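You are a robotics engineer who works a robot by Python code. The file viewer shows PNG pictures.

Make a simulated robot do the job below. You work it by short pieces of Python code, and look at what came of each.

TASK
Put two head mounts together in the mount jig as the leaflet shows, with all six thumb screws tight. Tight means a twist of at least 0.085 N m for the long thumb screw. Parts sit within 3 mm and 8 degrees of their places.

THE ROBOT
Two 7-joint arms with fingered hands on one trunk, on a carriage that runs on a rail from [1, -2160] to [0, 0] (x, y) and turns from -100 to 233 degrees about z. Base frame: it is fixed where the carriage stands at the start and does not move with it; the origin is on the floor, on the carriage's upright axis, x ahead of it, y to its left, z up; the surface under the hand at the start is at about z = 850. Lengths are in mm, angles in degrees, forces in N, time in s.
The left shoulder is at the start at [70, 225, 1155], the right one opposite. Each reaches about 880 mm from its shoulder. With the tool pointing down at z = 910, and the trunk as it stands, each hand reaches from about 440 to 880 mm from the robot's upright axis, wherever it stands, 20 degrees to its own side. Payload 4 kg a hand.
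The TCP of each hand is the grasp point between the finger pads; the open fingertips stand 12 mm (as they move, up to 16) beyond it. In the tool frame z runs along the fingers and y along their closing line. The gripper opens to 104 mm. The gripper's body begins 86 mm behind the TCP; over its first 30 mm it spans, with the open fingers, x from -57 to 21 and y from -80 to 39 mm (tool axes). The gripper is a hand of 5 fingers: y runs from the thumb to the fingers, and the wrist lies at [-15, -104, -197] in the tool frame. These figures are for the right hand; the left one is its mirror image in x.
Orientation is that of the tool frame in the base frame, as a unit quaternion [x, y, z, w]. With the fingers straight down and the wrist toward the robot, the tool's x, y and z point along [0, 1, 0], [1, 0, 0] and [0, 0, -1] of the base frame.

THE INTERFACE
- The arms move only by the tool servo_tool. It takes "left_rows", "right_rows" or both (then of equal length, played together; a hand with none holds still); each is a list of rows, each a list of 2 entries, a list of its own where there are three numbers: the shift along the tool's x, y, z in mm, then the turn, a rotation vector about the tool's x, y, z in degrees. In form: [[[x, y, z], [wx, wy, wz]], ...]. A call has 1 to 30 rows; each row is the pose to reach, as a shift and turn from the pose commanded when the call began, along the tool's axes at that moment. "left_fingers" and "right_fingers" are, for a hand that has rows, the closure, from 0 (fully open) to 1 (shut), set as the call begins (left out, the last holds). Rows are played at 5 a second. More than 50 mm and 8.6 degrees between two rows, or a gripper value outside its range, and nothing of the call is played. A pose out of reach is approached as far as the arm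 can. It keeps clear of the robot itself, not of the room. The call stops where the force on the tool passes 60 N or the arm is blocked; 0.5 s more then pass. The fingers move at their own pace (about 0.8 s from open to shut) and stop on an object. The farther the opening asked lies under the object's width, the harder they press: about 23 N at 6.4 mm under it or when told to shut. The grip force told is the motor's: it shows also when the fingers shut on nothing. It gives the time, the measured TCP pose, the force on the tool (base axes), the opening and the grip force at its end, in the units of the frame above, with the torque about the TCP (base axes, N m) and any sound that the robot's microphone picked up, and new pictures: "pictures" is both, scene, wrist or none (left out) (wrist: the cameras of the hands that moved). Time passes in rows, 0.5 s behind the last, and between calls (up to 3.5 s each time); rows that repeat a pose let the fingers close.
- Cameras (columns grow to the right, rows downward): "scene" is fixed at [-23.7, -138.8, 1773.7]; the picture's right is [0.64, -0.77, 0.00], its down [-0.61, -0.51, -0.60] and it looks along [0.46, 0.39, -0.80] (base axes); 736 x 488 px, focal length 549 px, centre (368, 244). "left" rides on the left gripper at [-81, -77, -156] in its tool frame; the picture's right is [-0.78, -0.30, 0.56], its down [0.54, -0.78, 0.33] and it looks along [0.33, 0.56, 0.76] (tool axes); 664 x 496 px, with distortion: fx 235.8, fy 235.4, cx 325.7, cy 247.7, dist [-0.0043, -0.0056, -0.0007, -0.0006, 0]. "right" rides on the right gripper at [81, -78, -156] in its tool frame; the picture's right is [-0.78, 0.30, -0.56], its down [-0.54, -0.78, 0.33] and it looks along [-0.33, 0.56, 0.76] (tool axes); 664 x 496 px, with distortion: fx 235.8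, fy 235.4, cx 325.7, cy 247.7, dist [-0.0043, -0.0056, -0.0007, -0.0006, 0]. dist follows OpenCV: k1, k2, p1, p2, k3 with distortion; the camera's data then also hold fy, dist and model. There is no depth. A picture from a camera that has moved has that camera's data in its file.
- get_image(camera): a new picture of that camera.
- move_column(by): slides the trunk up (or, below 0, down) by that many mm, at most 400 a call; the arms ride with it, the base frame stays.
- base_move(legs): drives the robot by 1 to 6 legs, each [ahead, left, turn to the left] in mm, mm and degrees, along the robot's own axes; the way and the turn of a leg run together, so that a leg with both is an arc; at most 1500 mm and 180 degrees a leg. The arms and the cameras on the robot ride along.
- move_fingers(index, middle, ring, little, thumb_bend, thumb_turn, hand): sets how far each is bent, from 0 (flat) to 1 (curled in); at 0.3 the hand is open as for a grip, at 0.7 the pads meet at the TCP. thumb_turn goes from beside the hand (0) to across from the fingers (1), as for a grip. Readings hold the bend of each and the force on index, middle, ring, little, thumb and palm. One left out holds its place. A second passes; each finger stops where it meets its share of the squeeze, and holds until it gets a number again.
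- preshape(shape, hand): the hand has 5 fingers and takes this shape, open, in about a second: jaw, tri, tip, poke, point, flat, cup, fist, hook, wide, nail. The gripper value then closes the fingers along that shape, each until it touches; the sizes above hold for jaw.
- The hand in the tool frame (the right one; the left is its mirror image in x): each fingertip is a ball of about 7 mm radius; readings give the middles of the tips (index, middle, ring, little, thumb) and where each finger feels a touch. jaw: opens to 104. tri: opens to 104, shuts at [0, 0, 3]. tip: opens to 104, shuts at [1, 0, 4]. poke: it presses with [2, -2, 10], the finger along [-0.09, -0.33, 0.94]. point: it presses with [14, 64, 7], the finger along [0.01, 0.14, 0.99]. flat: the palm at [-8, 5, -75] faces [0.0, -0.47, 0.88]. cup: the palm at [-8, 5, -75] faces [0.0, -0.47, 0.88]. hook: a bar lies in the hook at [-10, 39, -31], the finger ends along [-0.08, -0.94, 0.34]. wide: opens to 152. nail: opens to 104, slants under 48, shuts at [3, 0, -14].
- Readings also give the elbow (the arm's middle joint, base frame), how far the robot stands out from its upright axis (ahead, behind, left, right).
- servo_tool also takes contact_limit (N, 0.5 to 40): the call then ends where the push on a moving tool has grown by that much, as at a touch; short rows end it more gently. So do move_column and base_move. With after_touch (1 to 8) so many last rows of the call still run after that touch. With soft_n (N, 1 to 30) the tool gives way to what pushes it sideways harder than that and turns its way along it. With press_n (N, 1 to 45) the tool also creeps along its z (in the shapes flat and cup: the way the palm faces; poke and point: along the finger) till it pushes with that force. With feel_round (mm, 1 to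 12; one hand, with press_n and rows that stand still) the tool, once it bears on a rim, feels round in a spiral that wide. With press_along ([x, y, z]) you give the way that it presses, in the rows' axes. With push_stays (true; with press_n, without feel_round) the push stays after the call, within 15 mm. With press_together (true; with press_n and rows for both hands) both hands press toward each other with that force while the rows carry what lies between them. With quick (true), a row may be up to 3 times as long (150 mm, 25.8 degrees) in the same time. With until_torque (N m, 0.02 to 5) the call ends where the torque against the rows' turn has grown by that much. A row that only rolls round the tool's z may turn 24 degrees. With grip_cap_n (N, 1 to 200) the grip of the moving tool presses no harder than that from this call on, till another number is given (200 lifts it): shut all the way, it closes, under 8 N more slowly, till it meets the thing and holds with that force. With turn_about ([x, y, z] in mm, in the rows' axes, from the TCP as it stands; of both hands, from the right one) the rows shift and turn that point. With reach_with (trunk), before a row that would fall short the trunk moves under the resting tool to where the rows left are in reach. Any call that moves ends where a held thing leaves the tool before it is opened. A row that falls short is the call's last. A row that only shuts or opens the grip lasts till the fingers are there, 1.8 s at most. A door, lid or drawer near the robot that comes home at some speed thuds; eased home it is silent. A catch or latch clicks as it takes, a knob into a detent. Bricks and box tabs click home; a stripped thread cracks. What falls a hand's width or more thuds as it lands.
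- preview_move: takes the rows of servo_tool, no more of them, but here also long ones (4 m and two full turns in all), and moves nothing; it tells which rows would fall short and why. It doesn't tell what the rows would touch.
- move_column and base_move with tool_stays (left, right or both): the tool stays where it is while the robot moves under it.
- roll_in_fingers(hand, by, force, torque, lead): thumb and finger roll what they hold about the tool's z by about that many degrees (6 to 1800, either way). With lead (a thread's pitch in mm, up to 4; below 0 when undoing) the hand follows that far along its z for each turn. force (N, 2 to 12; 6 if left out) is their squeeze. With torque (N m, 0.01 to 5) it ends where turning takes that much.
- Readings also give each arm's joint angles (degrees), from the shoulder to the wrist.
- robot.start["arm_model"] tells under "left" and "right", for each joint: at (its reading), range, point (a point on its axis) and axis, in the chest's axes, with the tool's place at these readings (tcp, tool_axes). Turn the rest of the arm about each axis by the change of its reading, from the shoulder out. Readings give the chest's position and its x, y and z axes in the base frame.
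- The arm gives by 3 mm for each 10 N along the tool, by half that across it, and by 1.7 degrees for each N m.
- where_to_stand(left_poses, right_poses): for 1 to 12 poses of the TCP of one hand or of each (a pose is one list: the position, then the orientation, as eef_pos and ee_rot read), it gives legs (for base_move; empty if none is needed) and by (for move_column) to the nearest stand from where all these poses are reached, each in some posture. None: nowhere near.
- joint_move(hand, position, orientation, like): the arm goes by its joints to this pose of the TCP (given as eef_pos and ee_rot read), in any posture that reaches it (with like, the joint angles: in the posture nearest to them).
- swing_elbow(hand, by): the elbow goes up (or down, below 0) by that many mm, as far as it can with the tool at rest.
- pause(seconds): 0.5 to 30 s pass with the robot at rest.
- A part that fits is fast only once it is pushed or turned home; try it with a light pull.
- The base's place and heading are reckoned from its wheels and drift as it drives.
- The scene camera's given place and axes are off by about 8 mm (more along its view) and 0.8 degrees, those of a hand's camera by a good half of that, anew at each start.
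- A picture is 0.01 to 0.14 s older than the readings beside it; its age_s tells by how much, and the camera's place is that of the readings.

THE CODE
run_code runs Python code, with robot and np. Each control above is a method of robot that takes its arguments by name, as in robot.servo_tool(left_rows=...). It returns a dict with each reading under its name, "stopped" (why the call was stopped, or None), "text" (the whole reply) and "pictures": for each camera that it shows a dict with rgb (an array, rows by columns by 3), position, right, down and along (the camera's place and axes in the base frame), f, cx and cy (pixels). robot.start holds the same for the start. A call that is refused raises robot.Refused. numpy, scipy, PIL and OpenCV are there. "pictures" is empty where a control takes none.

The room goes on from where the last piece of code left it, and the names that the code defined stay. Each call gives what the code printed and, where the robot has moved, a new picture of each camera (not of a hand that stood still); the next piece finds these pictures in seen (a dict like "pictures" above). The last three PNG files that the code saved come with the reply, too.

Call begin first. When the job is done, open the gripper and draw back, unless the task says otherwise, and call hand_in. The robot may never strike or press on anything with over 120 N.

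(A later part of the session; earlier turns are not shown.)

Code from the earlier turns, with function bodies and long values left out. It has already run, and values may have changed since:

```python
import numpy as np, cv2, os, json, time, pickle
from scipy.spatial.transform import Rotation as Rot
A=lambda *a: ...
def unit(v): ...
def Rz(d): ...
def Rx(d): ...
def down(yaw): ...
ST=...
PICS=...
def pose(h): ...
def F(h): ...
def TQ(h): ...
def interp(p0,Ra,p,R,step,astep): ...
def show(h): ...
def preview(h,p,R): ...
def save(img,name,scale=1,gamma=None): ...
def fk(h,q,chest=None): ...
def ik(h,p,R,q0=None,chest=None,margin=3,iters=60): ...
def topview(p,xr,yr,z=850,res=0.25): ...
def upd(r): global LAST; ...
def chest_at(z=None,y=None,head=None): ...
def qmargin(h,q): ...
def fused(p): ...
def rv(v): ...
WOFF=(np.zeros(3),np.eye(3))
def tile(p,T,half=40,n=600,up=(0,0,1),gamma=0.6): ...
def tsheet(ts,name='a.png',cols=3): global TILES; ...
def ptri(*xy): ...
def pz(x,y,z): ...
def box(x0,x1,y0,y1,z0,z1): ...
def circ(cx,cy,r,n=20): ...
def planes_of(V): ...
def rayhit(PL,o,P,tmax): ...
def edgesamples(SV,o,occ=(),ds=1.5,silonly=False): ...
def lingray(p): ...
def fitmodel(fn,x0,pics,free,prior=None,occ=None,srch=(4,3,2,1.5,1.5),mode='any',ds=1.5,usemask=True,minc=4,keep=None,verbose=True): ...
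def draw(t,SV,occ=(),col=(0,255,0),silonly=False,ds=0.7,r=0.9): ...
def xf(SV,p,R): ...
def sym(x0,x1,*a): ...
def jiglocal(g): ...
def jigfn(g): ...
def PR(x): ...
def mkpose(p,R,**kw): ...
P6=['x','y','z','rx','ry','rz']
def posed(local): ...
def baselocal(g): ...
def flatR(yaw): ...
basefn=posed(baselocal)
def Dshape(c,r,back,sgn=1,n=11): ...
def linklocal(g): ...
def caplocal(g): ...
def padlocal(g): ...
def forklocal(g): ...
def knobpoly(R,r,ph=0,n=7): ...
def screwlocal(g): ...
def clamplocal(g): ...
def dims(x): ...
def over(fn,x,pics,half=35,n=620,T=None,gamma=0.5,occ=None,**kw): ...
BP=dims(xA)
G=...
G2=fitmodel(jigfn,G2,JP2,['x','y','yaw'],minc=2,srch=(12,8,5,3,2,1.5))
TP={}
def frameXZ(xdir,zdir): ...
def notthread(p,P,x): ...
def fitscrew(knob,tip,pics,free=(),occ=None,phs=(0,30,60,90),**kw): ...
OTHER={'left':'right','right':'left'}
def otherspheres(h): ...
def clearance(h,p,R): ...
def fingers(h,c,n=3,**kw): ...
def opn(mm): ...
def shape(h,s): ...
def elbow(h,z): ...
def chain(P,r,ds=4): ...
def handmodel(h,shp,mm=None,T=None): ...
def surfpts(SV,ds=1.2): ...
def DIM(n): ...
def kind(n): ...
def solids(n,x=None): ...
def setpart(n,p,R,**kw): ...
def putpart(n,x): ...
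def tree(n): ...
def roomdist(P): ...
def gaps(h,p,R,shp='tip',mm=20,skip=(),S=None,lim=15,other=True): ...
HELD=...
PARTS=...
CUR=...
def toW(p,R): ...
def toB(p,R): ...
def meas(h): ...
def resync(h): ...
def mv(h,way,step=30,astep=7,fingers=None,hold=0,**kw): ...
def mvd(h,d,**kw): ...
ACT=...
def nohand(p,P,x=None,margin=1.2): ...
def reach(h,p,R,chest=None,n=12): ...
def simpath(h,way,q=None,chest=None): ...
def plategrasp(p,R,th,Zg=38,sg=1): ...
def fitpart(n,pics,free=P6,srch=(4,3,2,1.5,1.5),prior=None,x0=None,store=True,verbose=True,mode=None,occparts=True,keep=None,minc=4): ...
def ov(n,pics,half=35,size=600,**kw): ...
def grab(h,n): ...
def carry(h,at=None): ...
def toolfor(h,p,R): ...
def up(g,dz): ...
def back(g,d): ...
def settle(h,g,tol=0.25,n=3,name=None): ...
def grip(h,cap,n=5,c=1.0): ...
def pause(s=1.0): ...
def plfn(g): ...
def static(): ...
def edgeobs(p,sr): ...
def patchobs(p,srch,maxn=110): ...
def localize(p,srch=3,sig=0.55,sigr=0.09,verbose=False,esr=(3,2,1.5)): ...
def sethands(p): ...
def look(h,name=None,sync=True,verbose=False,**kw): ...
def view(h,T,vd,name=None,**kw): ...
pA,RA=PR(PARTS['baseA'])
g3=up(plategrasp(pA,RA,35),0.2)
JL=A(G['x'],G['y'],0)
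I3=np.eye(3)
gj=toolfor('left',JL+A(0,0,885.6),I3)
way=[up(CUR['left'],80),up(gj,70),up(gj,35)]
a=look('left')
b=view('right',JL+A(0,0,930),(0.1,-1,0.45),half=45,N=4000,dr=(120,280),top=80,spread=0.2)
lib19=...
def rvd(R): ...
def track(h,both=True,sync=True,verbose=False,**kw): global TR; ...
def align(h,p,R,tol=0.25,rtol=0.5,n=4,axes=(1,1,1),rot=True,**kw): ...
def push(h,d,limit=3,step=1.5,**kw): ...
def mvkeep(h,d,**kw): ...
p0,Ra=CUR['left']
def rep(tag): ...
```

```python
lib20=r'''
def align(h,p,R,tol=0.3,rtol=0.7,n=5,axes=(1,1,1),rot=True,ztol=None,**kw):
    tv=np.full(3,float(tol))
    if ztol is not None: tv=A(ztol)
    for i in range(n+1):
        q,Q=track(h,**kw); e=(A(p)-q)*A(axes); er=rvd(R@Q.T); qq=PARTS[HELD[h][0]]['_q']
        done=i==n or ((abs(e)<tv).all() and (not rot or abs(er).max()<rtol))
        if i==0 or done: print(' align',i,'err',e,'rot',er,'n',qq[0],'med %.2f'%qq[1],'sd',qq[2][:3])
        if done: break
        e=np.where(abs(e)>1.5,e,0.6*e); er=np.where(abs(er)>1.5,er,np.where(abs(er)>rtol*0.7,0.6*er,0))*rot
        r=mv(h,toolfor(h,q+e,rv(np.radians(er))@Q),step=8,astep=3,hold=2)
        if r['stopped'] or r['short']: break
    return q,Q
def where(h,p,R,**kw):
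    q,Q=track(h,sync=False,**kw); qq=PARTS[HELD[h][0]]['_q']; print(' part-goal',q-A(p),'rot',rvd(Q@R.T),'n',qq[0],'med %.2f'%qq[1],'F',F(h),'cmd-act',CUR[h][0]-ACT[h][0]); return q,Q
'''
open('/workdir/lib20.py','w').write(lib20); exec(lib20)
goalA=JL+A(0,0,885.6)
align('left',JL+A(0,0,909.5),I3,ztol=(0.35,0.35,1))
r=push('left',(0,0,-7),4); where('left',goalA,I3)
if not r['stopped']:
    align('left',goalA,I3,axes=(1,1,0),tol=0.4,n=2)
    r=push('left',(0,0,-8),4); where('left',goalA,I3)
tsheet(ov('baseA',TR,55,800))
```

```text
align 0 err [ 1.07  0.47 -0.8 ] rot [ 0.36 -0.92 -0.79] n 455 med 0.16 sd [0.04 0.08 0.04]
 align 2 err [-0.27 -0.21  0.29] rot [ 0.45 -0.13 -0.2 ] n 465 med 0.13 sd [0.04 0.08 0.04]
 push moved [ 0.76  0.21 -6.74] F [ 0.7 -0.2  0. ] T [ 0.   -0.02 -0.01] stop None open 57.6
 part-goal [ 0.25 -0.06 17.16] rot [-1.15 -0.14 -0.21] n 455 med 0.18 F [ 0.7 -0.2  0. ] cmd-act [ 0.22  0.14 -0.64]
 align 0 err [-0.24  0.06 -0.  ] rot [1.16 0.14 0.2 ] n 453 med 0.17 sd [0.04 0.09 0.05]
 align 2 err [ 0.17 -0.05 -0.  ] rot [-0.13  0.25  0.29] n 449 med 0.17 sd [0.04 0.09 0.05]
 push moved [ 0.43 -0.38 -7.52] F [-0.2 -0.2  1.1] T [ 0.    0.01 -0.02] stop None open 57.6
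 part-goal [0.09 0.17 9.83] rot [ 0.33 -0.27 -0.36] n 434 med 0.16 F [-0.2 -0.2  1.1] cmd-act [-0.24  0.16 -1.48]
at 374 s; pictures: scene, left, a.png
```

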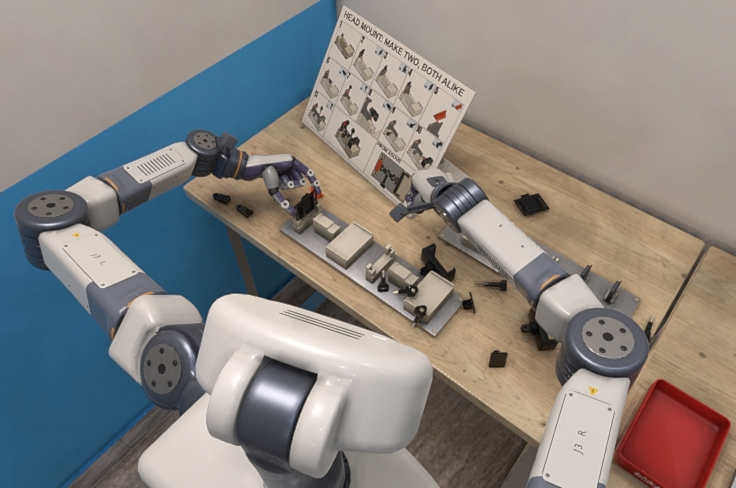

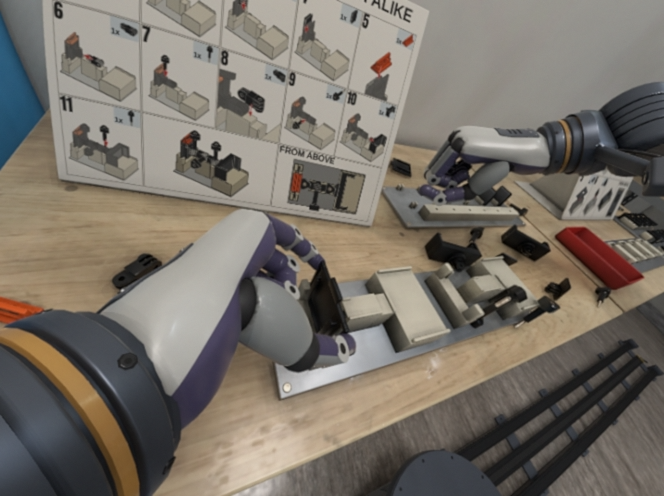

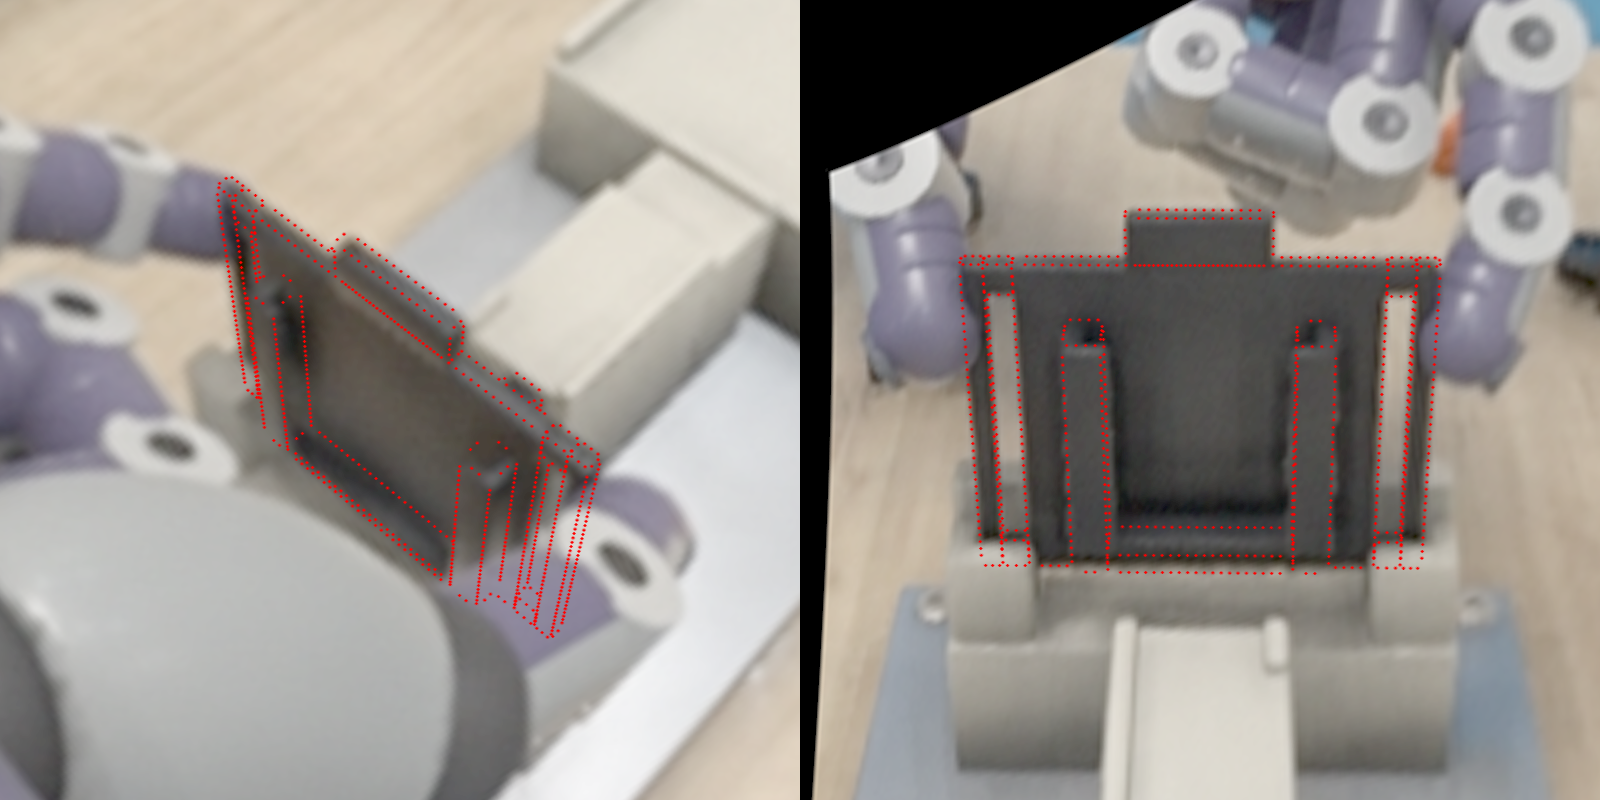

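```python
r=push('left',(0,0,-12),5); where('left',goalA,I3)
tsheet(ov('baseA',TR,55,700))
```

```text
push moved [ 1.31 -0.2  -8.79] F [-0.2 -0.2  4.6] T [-0.01  0.   -0.01] stop None open 58.3
 part-goal [-0.01 -0.07  0.73] rot [1.57 0.09 0.35] n 390 med 0.17 F [-0.2 -0.2  4.6] cmd-act [-0.34  0.42 -3.11]
at 376 s; pictures: scene, left, a.png
```

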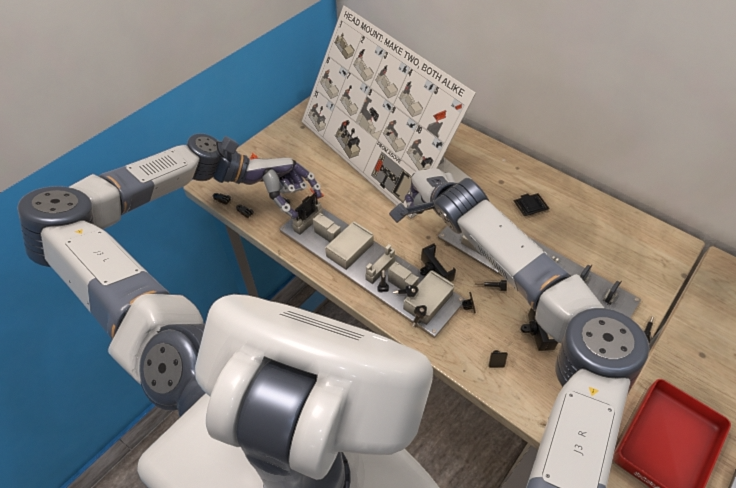

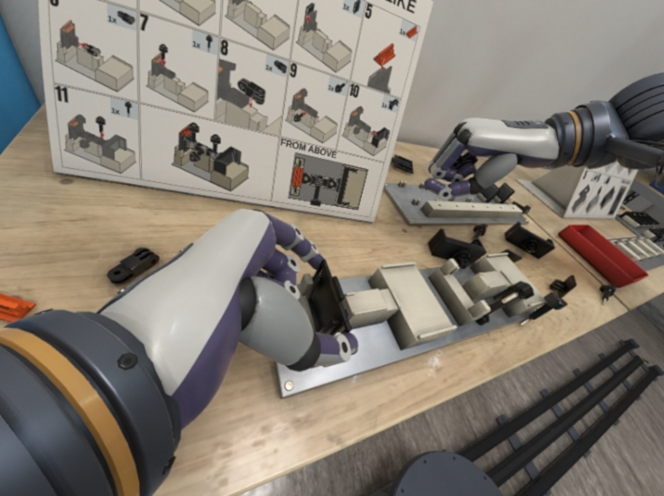

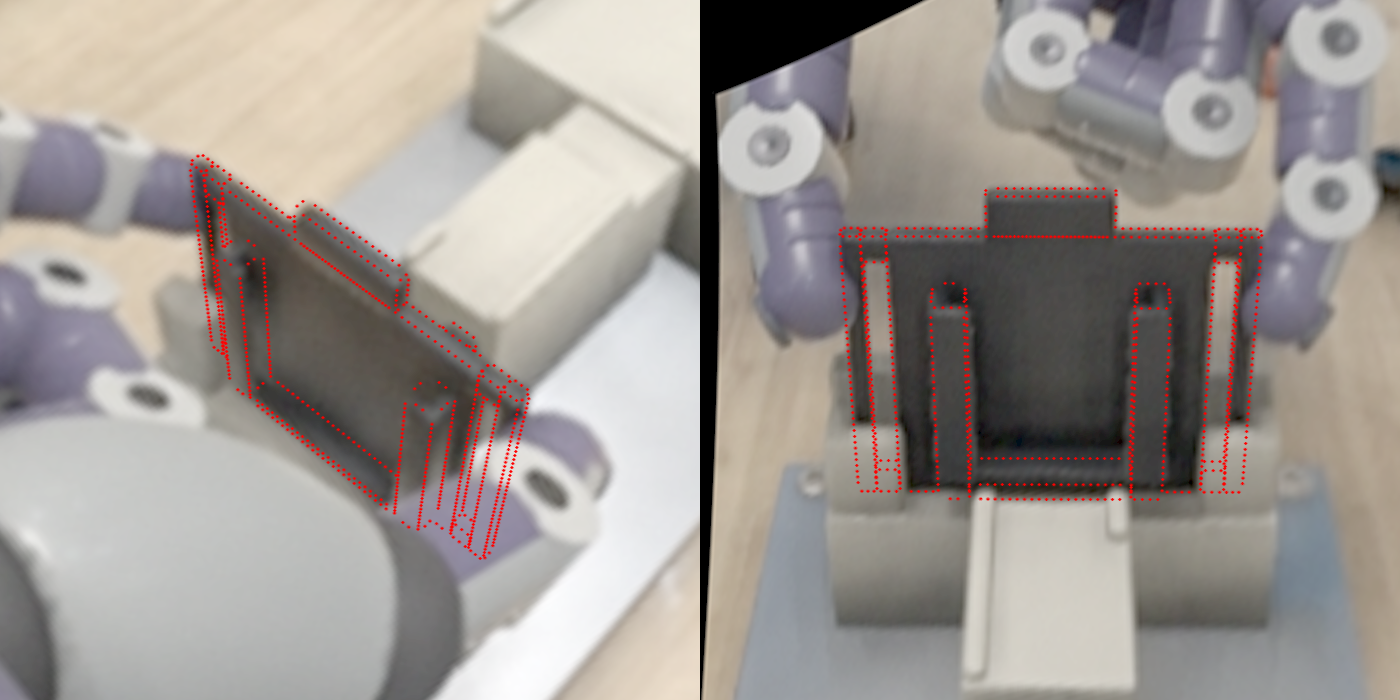

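```python
mvkeep('left',(0,0.3,-1.5)); where('left',goalA,I3)
mvkeep('left',(0,0,3.5)); where('left',goalA,I3)
fingers('left',opn(80),4); HELD.pop('left')
mv('left',[CUR['left'][0]+A(0,10,15),CUR['left'][0]+A(0,25,50)],step=10)
a=look('left'); b=look('right'); fitpart('baseA',[a,b])
x=fitmodel(basefn,PARTS['baseA'],[b],['fi','fo','fz1','fs','fz0'],mode='any',srch=(3,2,1.5),minc=0.8,occ=static())
tsheet(ov('baseA',[a],40,700,gamma=0.4)+[tile(b,JL+A(0,0,912),40,700,gamma=0.35)])
```

```text
F [-1.5  0.9  6.1] T [-0.01  0.   -0.02] lag [ 0.98 -0.76  4.79] None
 part-goal [ 0.05 -0.04  0.74] rot [2.   0.04 0.3 ] n 394 med 0.17 F [-1.5  0.9  6.1] cmd-act [-0.56  0.94 -4.17]
 F [0.  0.1 2.3] T [0.02 0.01 0.02] lag [ 0.7  -0.56  2.48] None
 part-goal [-0.04 -0.12  0.71] rot [0.25 0.07 0.31] n 407 med 0.16 F [0.  0.1 2.3] cmd-act [-0.17  0.1  -1.7 ]
baseA p [484.66 455.21 886.22] d [ 0.02  0.07 -0.09] rot [ 0.15 -0.02 -0.37] sd [0.06 0.11 0.05 0.15 0.09 0.15] n 479 med 0.16
fi=11.99(0.04) fo=18.38(0.05) fz1=41.05(0.19) fs=3.44(0.24) fz0=5.19(0.21) | n 505 med 0.21
at 381 s; pictures: scene, left, a.png
```

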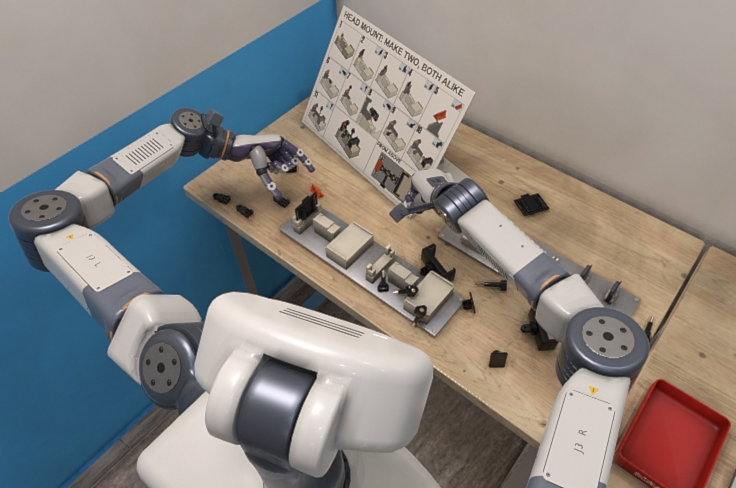

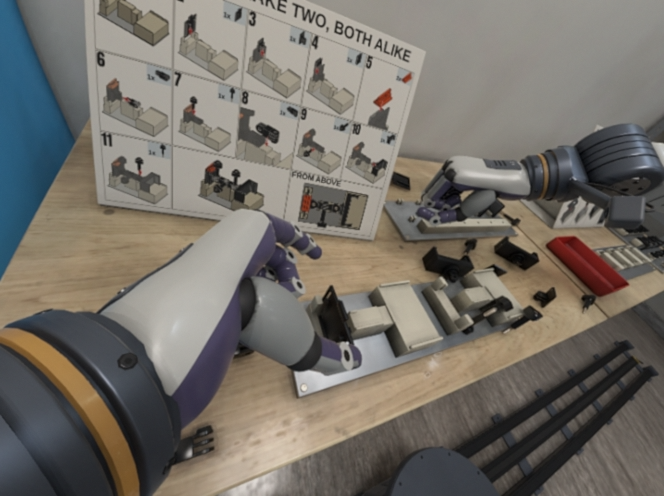

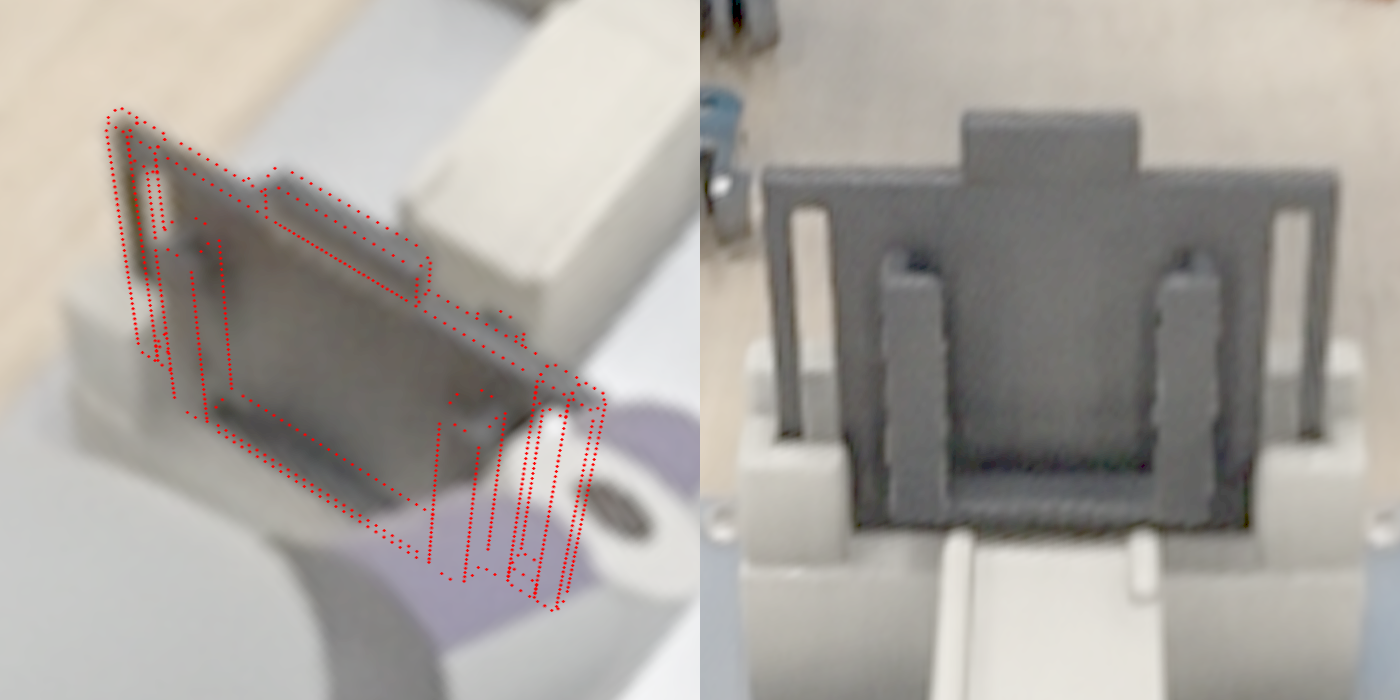

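```python
BP.update(fi=12.0,fo=18.3,fz1=41,fs=3.4,fz0=5.2,fy=8.6); putpart('baseA',PARTS['baseA'])
mv('right',[CUR['right'][0]+A(-30,-80,70),(A(540,-120,1060),down(60))])
mv('left',[(A(500,480,1040),down(-20)@Rx(0)),(A(540,400,1080),down(-50))]); print(ST['left_joint angles'],ST['left_elbow'])
def P_(*ns): return [PICS[n] for n in ns]
def bestinit(n,cands,pics,free,srch=(10,7,4,3,2,1.5)):
    best=None
    for p,R in cands:
        x=fitpart(n,pics,free,srch=srch,x0=mkpose(A(p),R,**DIM(n)),store=False,verbose=False,occparts=False,prior=dict(rx=15,ry=15,rz=15)); s=x['_n']/(0.1+x['_med'])
        if best is None or s>best[0]: best=(s,x)
    putpart(n,best[1]); p,R=PR(PARTS[n]); print(n,p,'X',R[:,0],'Z',R[:,2],'n',best[1]['_n'],'med %.2f'%best[1]['_med'])
TL=A(824.23,145.31,0); TRr=A(877.64,113.61,0); BL=A(798.87,103.46,0); zB=unit(TL-BL); al=np.degrees(np.arctan2(zB[1],zB[0])); print(al)
bestinit('baseB',[((TL+TRr)/2-49.3*zB+A(0,0,858.9),flatR(al))],P_('bb1','bb3','sw3','cl6'),['x','y','rz'])
p,R=PR(PARTS['pad1']); bestinit('pad2',[(p+A(0,-60,0),R)],P_('su0','su1','sw3'),['x','y','rx','rz'])
t1,t2,hh=TP['f2t1'],TP['f2t2'],TP['f2hole']; ux=unit((t2-t1)*A(1,1,0)); uy=np.cross([0,0,1],ux)
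if uy@(hh-t1)>0: ux,uy=-ux,-uy
Rk=np.array([ux,uy,[0,0,1]]).T@Rx(15); bestinit('fork2',[((t1+t2)/2-37*Rk[:,2]+1.5*Rk[:,1],Rk)],P_('su3','sx4','sw3','sx2'),P6)
a=PICS['cl0']; b=PICS['sv0']
save(np.concatenate([cv2.resize(topview(PICS['t9'],(380,680),(480,740),858,0.35),(743,857)),cv2.resize(topview(PICS['cr6'],(480,780),(-20,240),870,0.35),(743,857))],1),'a.png',gamma=0.6)
```

```text
[123.1, 72.1, -111.1, 86.3, 121.8, -71.4, -38.4] [175.8, 540.2, 1209.3]
58.78523843439971
baseB [826.3  87.7 858.9] X [-0.86  0.51  0.  ] Z [0.51 0.86 0.  ] n 868 med 0.21
pad2 [ 717.41 -134.8   858.23] X [1.   0.01 0.  ] Z [-0.    0.04  1.  ] n 423 med 0.23
fork2 [455.92 -36.21 851.25] X [-0.64  0.77 -0.  ] Z [0.18 0.16 0.97] n 451 med 0.19
at 388 s; pictures: scene, right, left, a.png
```

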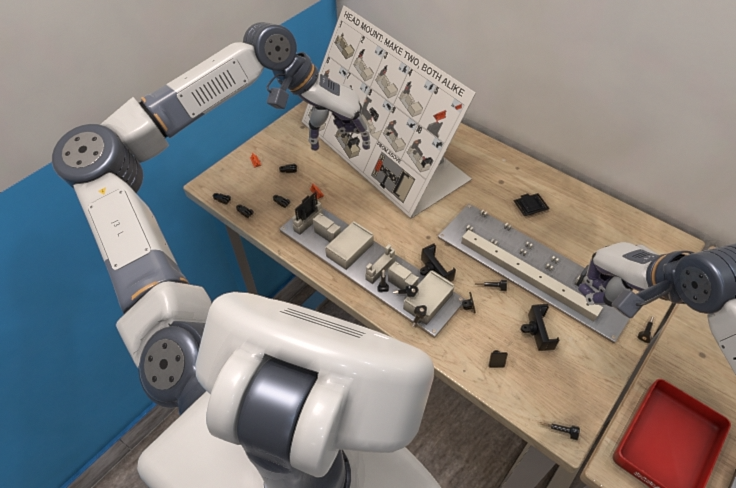

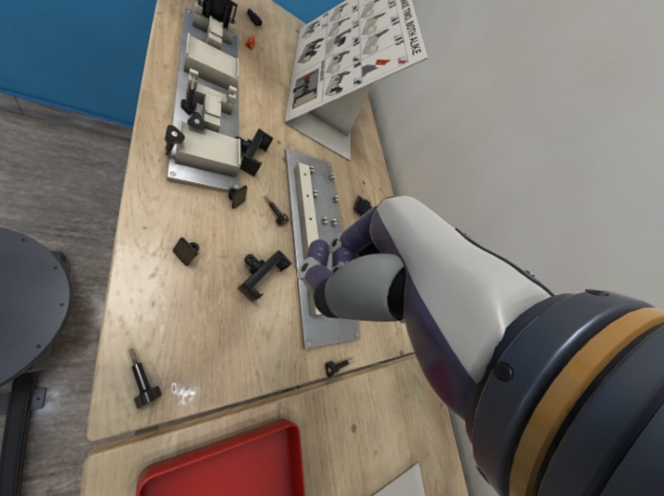

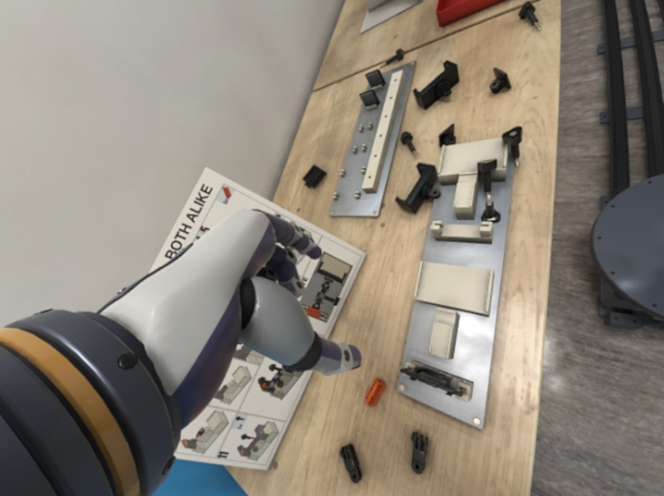

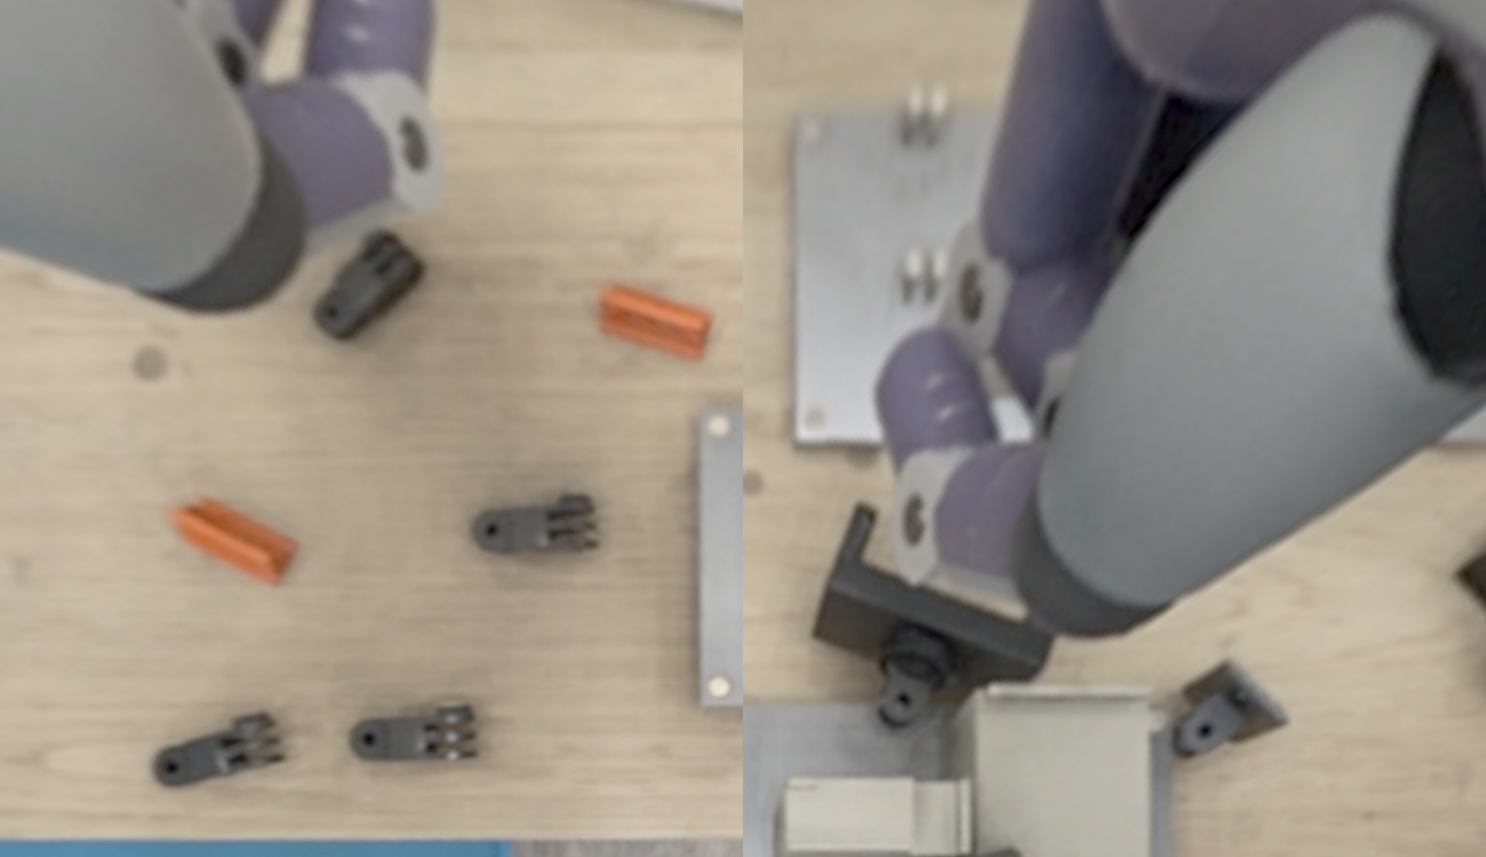

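```python
for n,c,yaw,pics in [('link2',(422,595),0,P_('sv0','sv1','lk0','t9')),('link3',(416,663),14,P_('sv0','sv1','t9')),('link4',(580,610.5),42,P_('sv0','sv1','L1','t9','cp0'))]:
    bestinit(n,[(A(*c,857.6),Rz(yaw))],pics,['x','y','rz'],srch=(5,4,3,2,1.5))
bestinit('cap2',[(A(548+dx,696+dy,850),Rz(y)) for y in(50,65) for dx in(0,5) for dy in (0,5)],P_('cp2','cp0','cl0','lk2'),['x','y','rz'],srch=(6,4,3,2,1.5))
bestinit('clamp2',[(A(555+dx,177,850),Rz(70)) for dx in(-3,3)],P_('sr3','sr0','sw2','sx5','sr1'),['x','y','rz'])
tsheet([tile(PICS[n],T,45,465) for T,ns in [((590,50,858),['sx5','sw3']),((430,-185,858),['su4','sw3']),((680,-215,858),['su5','su0'])] for n in ns]+ov('clamp2',P_('sr3'),55,465)+ov('cap2',P_('cp2'),30,465),cols=4)
pB,RB=PR(PARTS['baseB']); g1=plategrasp(pB,RB,0,27,-1); print(g1[0],reach('left',*g1),gaps('left',*g1,'tri',78,['baseB']),simpath('left',[(A(700,170,1000),down(-45)),up(g1,60),g1]))
print(preview('left',*g1))
```

```text
link2 [421.55 595.1  857.6 ] X [1.   0.03 0.  ] Z [0. 0. 1.] n 384 med 0.16
link3 [415.19 663.77 857.6 ] X [0.97 0.25 0.  ] Z [0. 0. 1.] n 433 med 0.26
link4 [578.77 612.04 857.6 ] X [0.72 0.7  0.  ] Z [0. 0. 1.] n 486 med 0.20
cap2 [551.51 697.75 850.  ] X [0.44 0.9  0.  ] Z [0. 0. 1.] n 434 med 0.22
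clamp2 [552.09 177.58 850.  ] X [0.35 0.94 0.  ] Z [0. 0. 1.] n 1497 med 0.19
[840.64 110.58 862.4 ] None {'room': (1.2, [0, -47, 3])} (np.float64(0.12), 3, array([  82.,   -1., -100.,    5.,  120.,  -47.,  -33.]), array([ 408.,  238., 1108.]))
left hand would fall short: row 1 (row 1: the arm is stretched; short by 52.0 mm and 2.0 degrees; no clear posture reaches the last pose from here; with reach_with the robot looks for a place from which the rows are in reach)
left fingertips at the last pose, as now bent (base frame): [[881.0, 88.0, 859.0], [842.0, 121.0, 911.0], [847.0, 137.0, 918.0], [852.0, 147.0, 925.0], [799.0, 136.0, 860.0]]
at 388 s; pictures: scene, a.png
```

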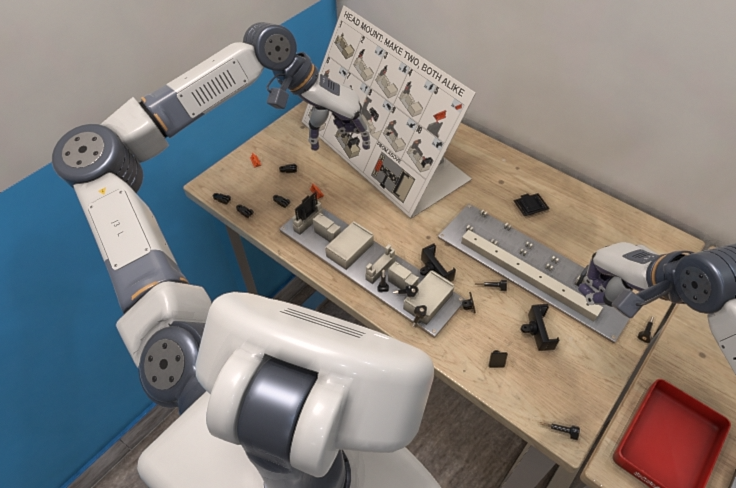

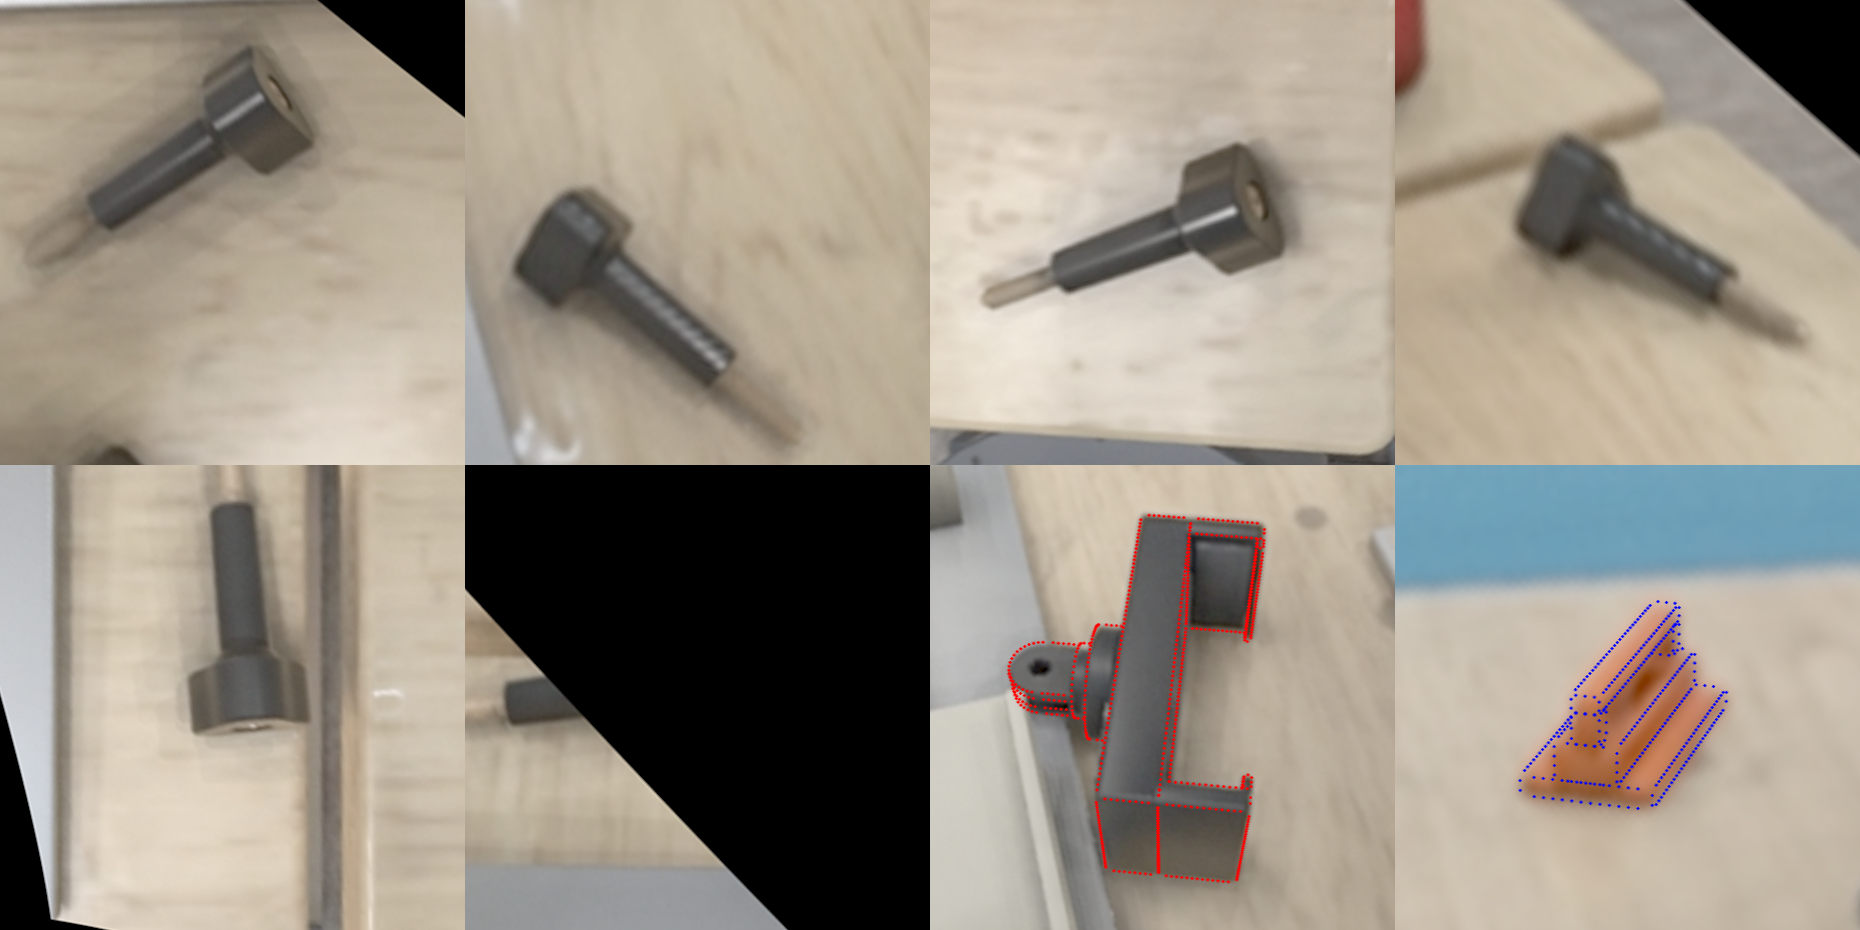

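```python
for n,k,t,pics in [('screw4',pz(285,97,860),pz(27,260,852.5),P_('sx5','sw3','sx2','sx3')),('screw5',pz(1257,200,860),pz(983,298,852.5),P_('su4','sw3','cr7')),('screw6',pz(252,727,860),pz(228,420+465-465,852.5) if False else None,P_('su5','su0','cl6'))]:
    if t is None:
        s=pz(233,505,855); t=k+unit(s-k)*62
    putpart(n,fitscrew(k,t,pics))
for z,hd in [(1155,0),(1100,0),(1060,0),(1020,0),(1155,-15),(1155,-25),(1100,-15)]:
    print(z,hd,reach('left',*g1,chest_at(z,0,hd)),reach('left',*up(g1,50),chest_at(z,0,hd)))
```

```text
screw shoulder [594.06  77.15 854.95] axis [ 0.52 -0.85  0.14] ph 37 n 557 med 0.27 {}
screw shoulder [ 421.22 -163.56  854.53] axis [ 0.36 -0.92  0.15] ph 36 n 363 med 0.19 {}
screw shoulder [ 716.99 -215.01  854.04] axis [-0.98 -0.07  0.17] ph 33 n 301 med 0.19 {}
1155 0 None None
1100 0 None None
1060 0 None None
1020 0 None None
1155 -15 (34, array([ 64.,  19., -18.,  36.,  39., -64., -23.]), array([ 442.,  223., 1031.])) (38, array([ 81.,  32., -75.,  40.,  84., -54., -11.]), array([ 454.,  279., 1113.]))
1155 -25 (52, array([ 59.,  44., -42.,  54.,  63., -59.,  -9.]), array([ 458.,  287., 1037.])) (54, array([ 69.,  49., -56.,  56.,  71., -60.,  -5.]), array([ 465.,  303., 1080.]))
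1100 -15 (38, array([  90.,   32., -101.,   40.,  106.,  -46.,  -12.]), array([ 457.,  280., 1097.])) (39, array([ 87.,  32., -79.,  41.,  87., -58.,  -9.]), array([ 456.,  282., 1089.]))
at 388 s; pictures: none, as the robot has not moved
```

```python
lib21=r'''
def relocate(hands=('left','right'),srch=10):
    global WOFF
    D=[]
    for h in hands:
        a=look(h,srch=srch,sig=6,sigr=0.7,esr=(4,3,2)); 
        if a['nloc'][0]<12: print('few patches',h,a['nloc']); continue
        pb,Rb=fused(a); D.append((pb,a['vp'],rvd(a['vR']@Rb.T)[2])); print(h,'nloc',a['nloc'],'off',a['vp']-pb,rvd(a['vR']@Rb.T))
    yaw=np.mean([d[2] for d in D])
    if len(D)==2:
        u=D[0][0]-D[1][0]; v=D[0][1]-D[1][1]; y2=np.degrees(np.arctan2(u[0]*v[1]-u[1]*v[0],u[:2]@v[:2])); yaw=0.6*yaw+0.4*y2
    t=np.mean([d[1]-Rz(yaw)@d[0] for d in D],0)*A(1,1,0); WOFF=(t,Rz(yaw)); print('WOFF',t,'yaw %.2f'%yaw,ST['robot x, y, heading'])
    for h in('left','right'): resync(h)
def basego(y=None,head=None):
    x0,y0,h0=ST['robot x, y, heading']
    if y is not None and abs(y-y0)>3:
        d=Rz(-h0)@A(0,y-y0,0); upd(robot.base_move(legs=[[float(d[0]),float(d[1]),0.]]))
    if head is not None and abs(head-h0)>0.5: upd(robot.base_move(legs=[[0.,0.,float(head-h0)]]))
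    ACT.clear(); print('base',ST['robot x, y, heading'],ST['stopped'])
    for h in('left','right'): resync(h)
    relocate()
'''
open('/workdir/lib21.py','w').write(lib21); exec(lib21)
basego(head=-20); print(ST['chest axes'],fk('left',ST['left_joint angles'])[0],pose('left')[0])
```

```text
base [2.7, -1.9, -20.1] None
left nloc (110, 961) off [-0.3  -0.39  0.59] [ 0.02 -0.04 -0.04]
right nloc (110, 0) off [ 0.41 -1.42  0.88] [ 0.06  0.08 -0.01]
WOFF [ 0.02 -1.19  0.  ] yaw 0.03 [2.7, -1.9, -20.1]
[[0.9393, -0.3431, 0.0002], [0.3431, 0.9393, -0.0008], [0.0001, 0.0008, 1.0]] [ 645.7   190.37 1078.37] [ 645.8  192.  1078.1]
at 389 s; pictures: scene, right, left
```

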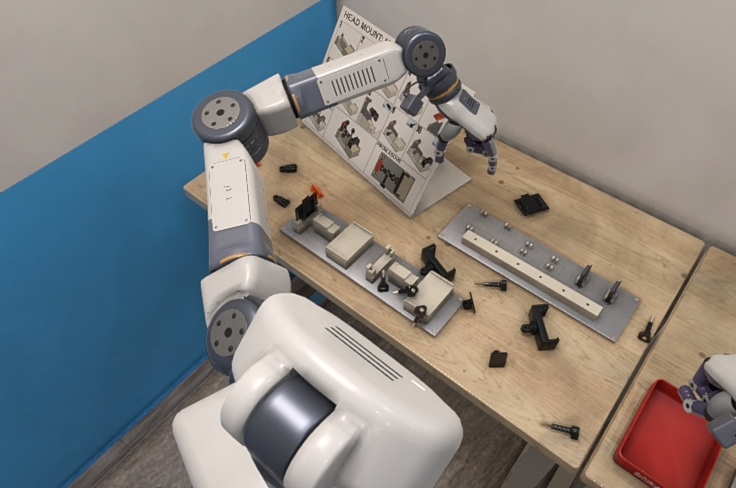

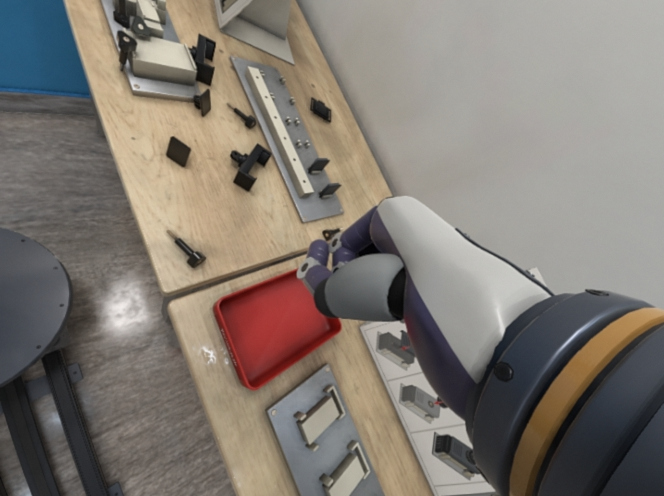

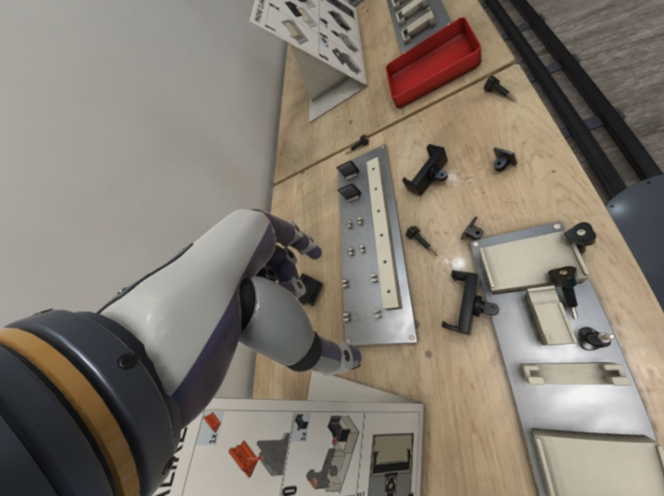

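```python
lib22=r'''
def armgap(h):
    pts=fk(h,ST[h+'_joint angles'])[2]; t=np.linspace(0,1,12)[:,None]
    return round(float((roomdist(pts[3]+(pts[5]-pts[3])*t)-52).min()))
def checkpath(h,way,shp=None,mm=None,skip=(),lim=12):
    a=CUR[h]; worst={}; shp=shp or ST[h+'_shape']; S=handmodel(h,shp,mm) if mm is not None else handmodel(h,shp,T=ST[h+'_fingertips'])
    if h in HELD:
        n,q,Q=HELD[h]; P=surfpts(solids(n,mkpose(q,Q,**DIM(n))),6); S=np.r_[S,np.c_[P,np.zeros(len(P))]]
    q=A(ST[h+'_joint angles']); emax=0; qm=1e9; ag=1e9; t=np.linspace(0,1,10)[:,None]
    for b in way:
        if not isinstance(b,tuple): b=(b,a[1])
        for pp,RR in interp(a[0],a[1],A(b[0]),b[1],20,8):
            for k,v in gaps(h,pp,RR,S=S,skip=skip,lim=lim).items():
                if k not in worst or v[0]<worst[k][0]: worst[k]=v+([int(x) for x in pp],)
            q,e,pts=ik(h,*toB(pp,RR),q,iters=25); emax=max(emax,e); qm=min(qm,qmargin(h,q).min()); fa=pts[3]+(pts[5]-pts[3])*t
            ag=min(ag,(roomdist(fa)-52).min(),(tree('static').query(fa)[0]-52).min(),min((tree(n).query(fa)[0]-52).min() for n in PARTS if n not in [v[0] for v in HELD.values()]))
        a=(A(b[0]),b[1])
    print(' path',worst,'ik %.3f'%emax,'qmargin %.0f'%qm,'forearm %.0f'%ag,q.round())
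    return min([v[0] for v in worst.values()]+[ag,99]) if emax<0.02 else -99
def safe(h,way,need=5,step=30,hold=1,skip=(),**kw):
    if not isinstance(way,list): way=[way]
    c=checkpath(h,way,skip=skip)
    if c<need: raise RuntimeError('path not clear')
    r=mv(h,way,step=step,hold=hold,**kw)
    if r['stopped'] or r['short']: raise RuntimeError('move ended early')
    return r
def descend(h,g,limit=3,step=4):
    r=mv(h,g,step=step,contact_limit=float(limit),hold=1); a=look(h,sync=False); print(' at grasp: act-goal',a['vp']-g[0],'F',F(h),r['stopped']); return a
def release(h,mm,n=4):
    fingers(h,opn(mm),n)
    if h in HELD: HELD.pop(h)
'''
open('/workdir/lib22.py','w').write(lib22); exec(lib22)
shape('left','tri'); fingers('left',opn(78))
safe('left',[(A(740,120,1030),down(-40)),up(g1,60),up(g1,14)]); print(ST['left_elbow'],armgap('left'))
a=look('left'); fitpart('baseB',[a],['x','y','rz']); pB,RB=PR(PARTS['baseB']); g1=up(plategrasp(pB,RB,0,27,-1),0.2)
mv('left',up(g1,12),hold=1); a=descend('left',g1)
grip('left',10); a=look('left',sync=False); fitpart('baseB',[a],['x','y','rz']); CUR['left']=ACT['left']; grab('left','baseB'); t1=ov('baseB',[a],50)
mvd('left',(0,0,40),step=8,hold=1); show('left'); b=look('left'); carry('left'); tsheet(t1+ov('baseB',[b],50))
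```

```text
path {'baseB': (11.4, [0, -46, 3], [840, 110, 876])} ik 0.001 qmargin 28 forearm 35 [  93.   40. -116.   48.  115.  -37.  -10.]
[470.1, 286.8, 1151.7] 37
baseB p [826.31  87.67 858.9 ] d [ 0.   -0.03  0.  ] rot [0.   0.   0.07] sd [0.05 0.05 0.11] n 401 med 0.16
 at grasp: act-goal [-0.23 -0.8   1.11] F [ 0.   0.1 -0.1] None
grip left open 59.3 force 9.6 [4.6, 4.8, 0.1, 0.0, 9.5, 0.0] tips [-8.0, 35.2, 3.6] [0.2, -38.2, 3.3] F [-0.1 -0.2  0.6]
baseB p [826.15  87.61 858.9 ] d [-0.15 -0.06  0.  ] rot [0.   0.   0.21] sd [0.06 0.05 0.12] n 228 med 0.12
t=401 left p=[838.8 110.4 901.4] z=[ 0.   -0.01 -1.  ] y=[ 0.86 -0.51  0.  ] F=[ 0.  -0.1  0.1] T=[ 0.03  0.04 -0.02] open=59.3 grip=10.1 ff=[4.8, 4.8, 0.0, 0.0, 9.5, 0.0] stop=None
at 401 s; pictures: scene, left, a.png
```

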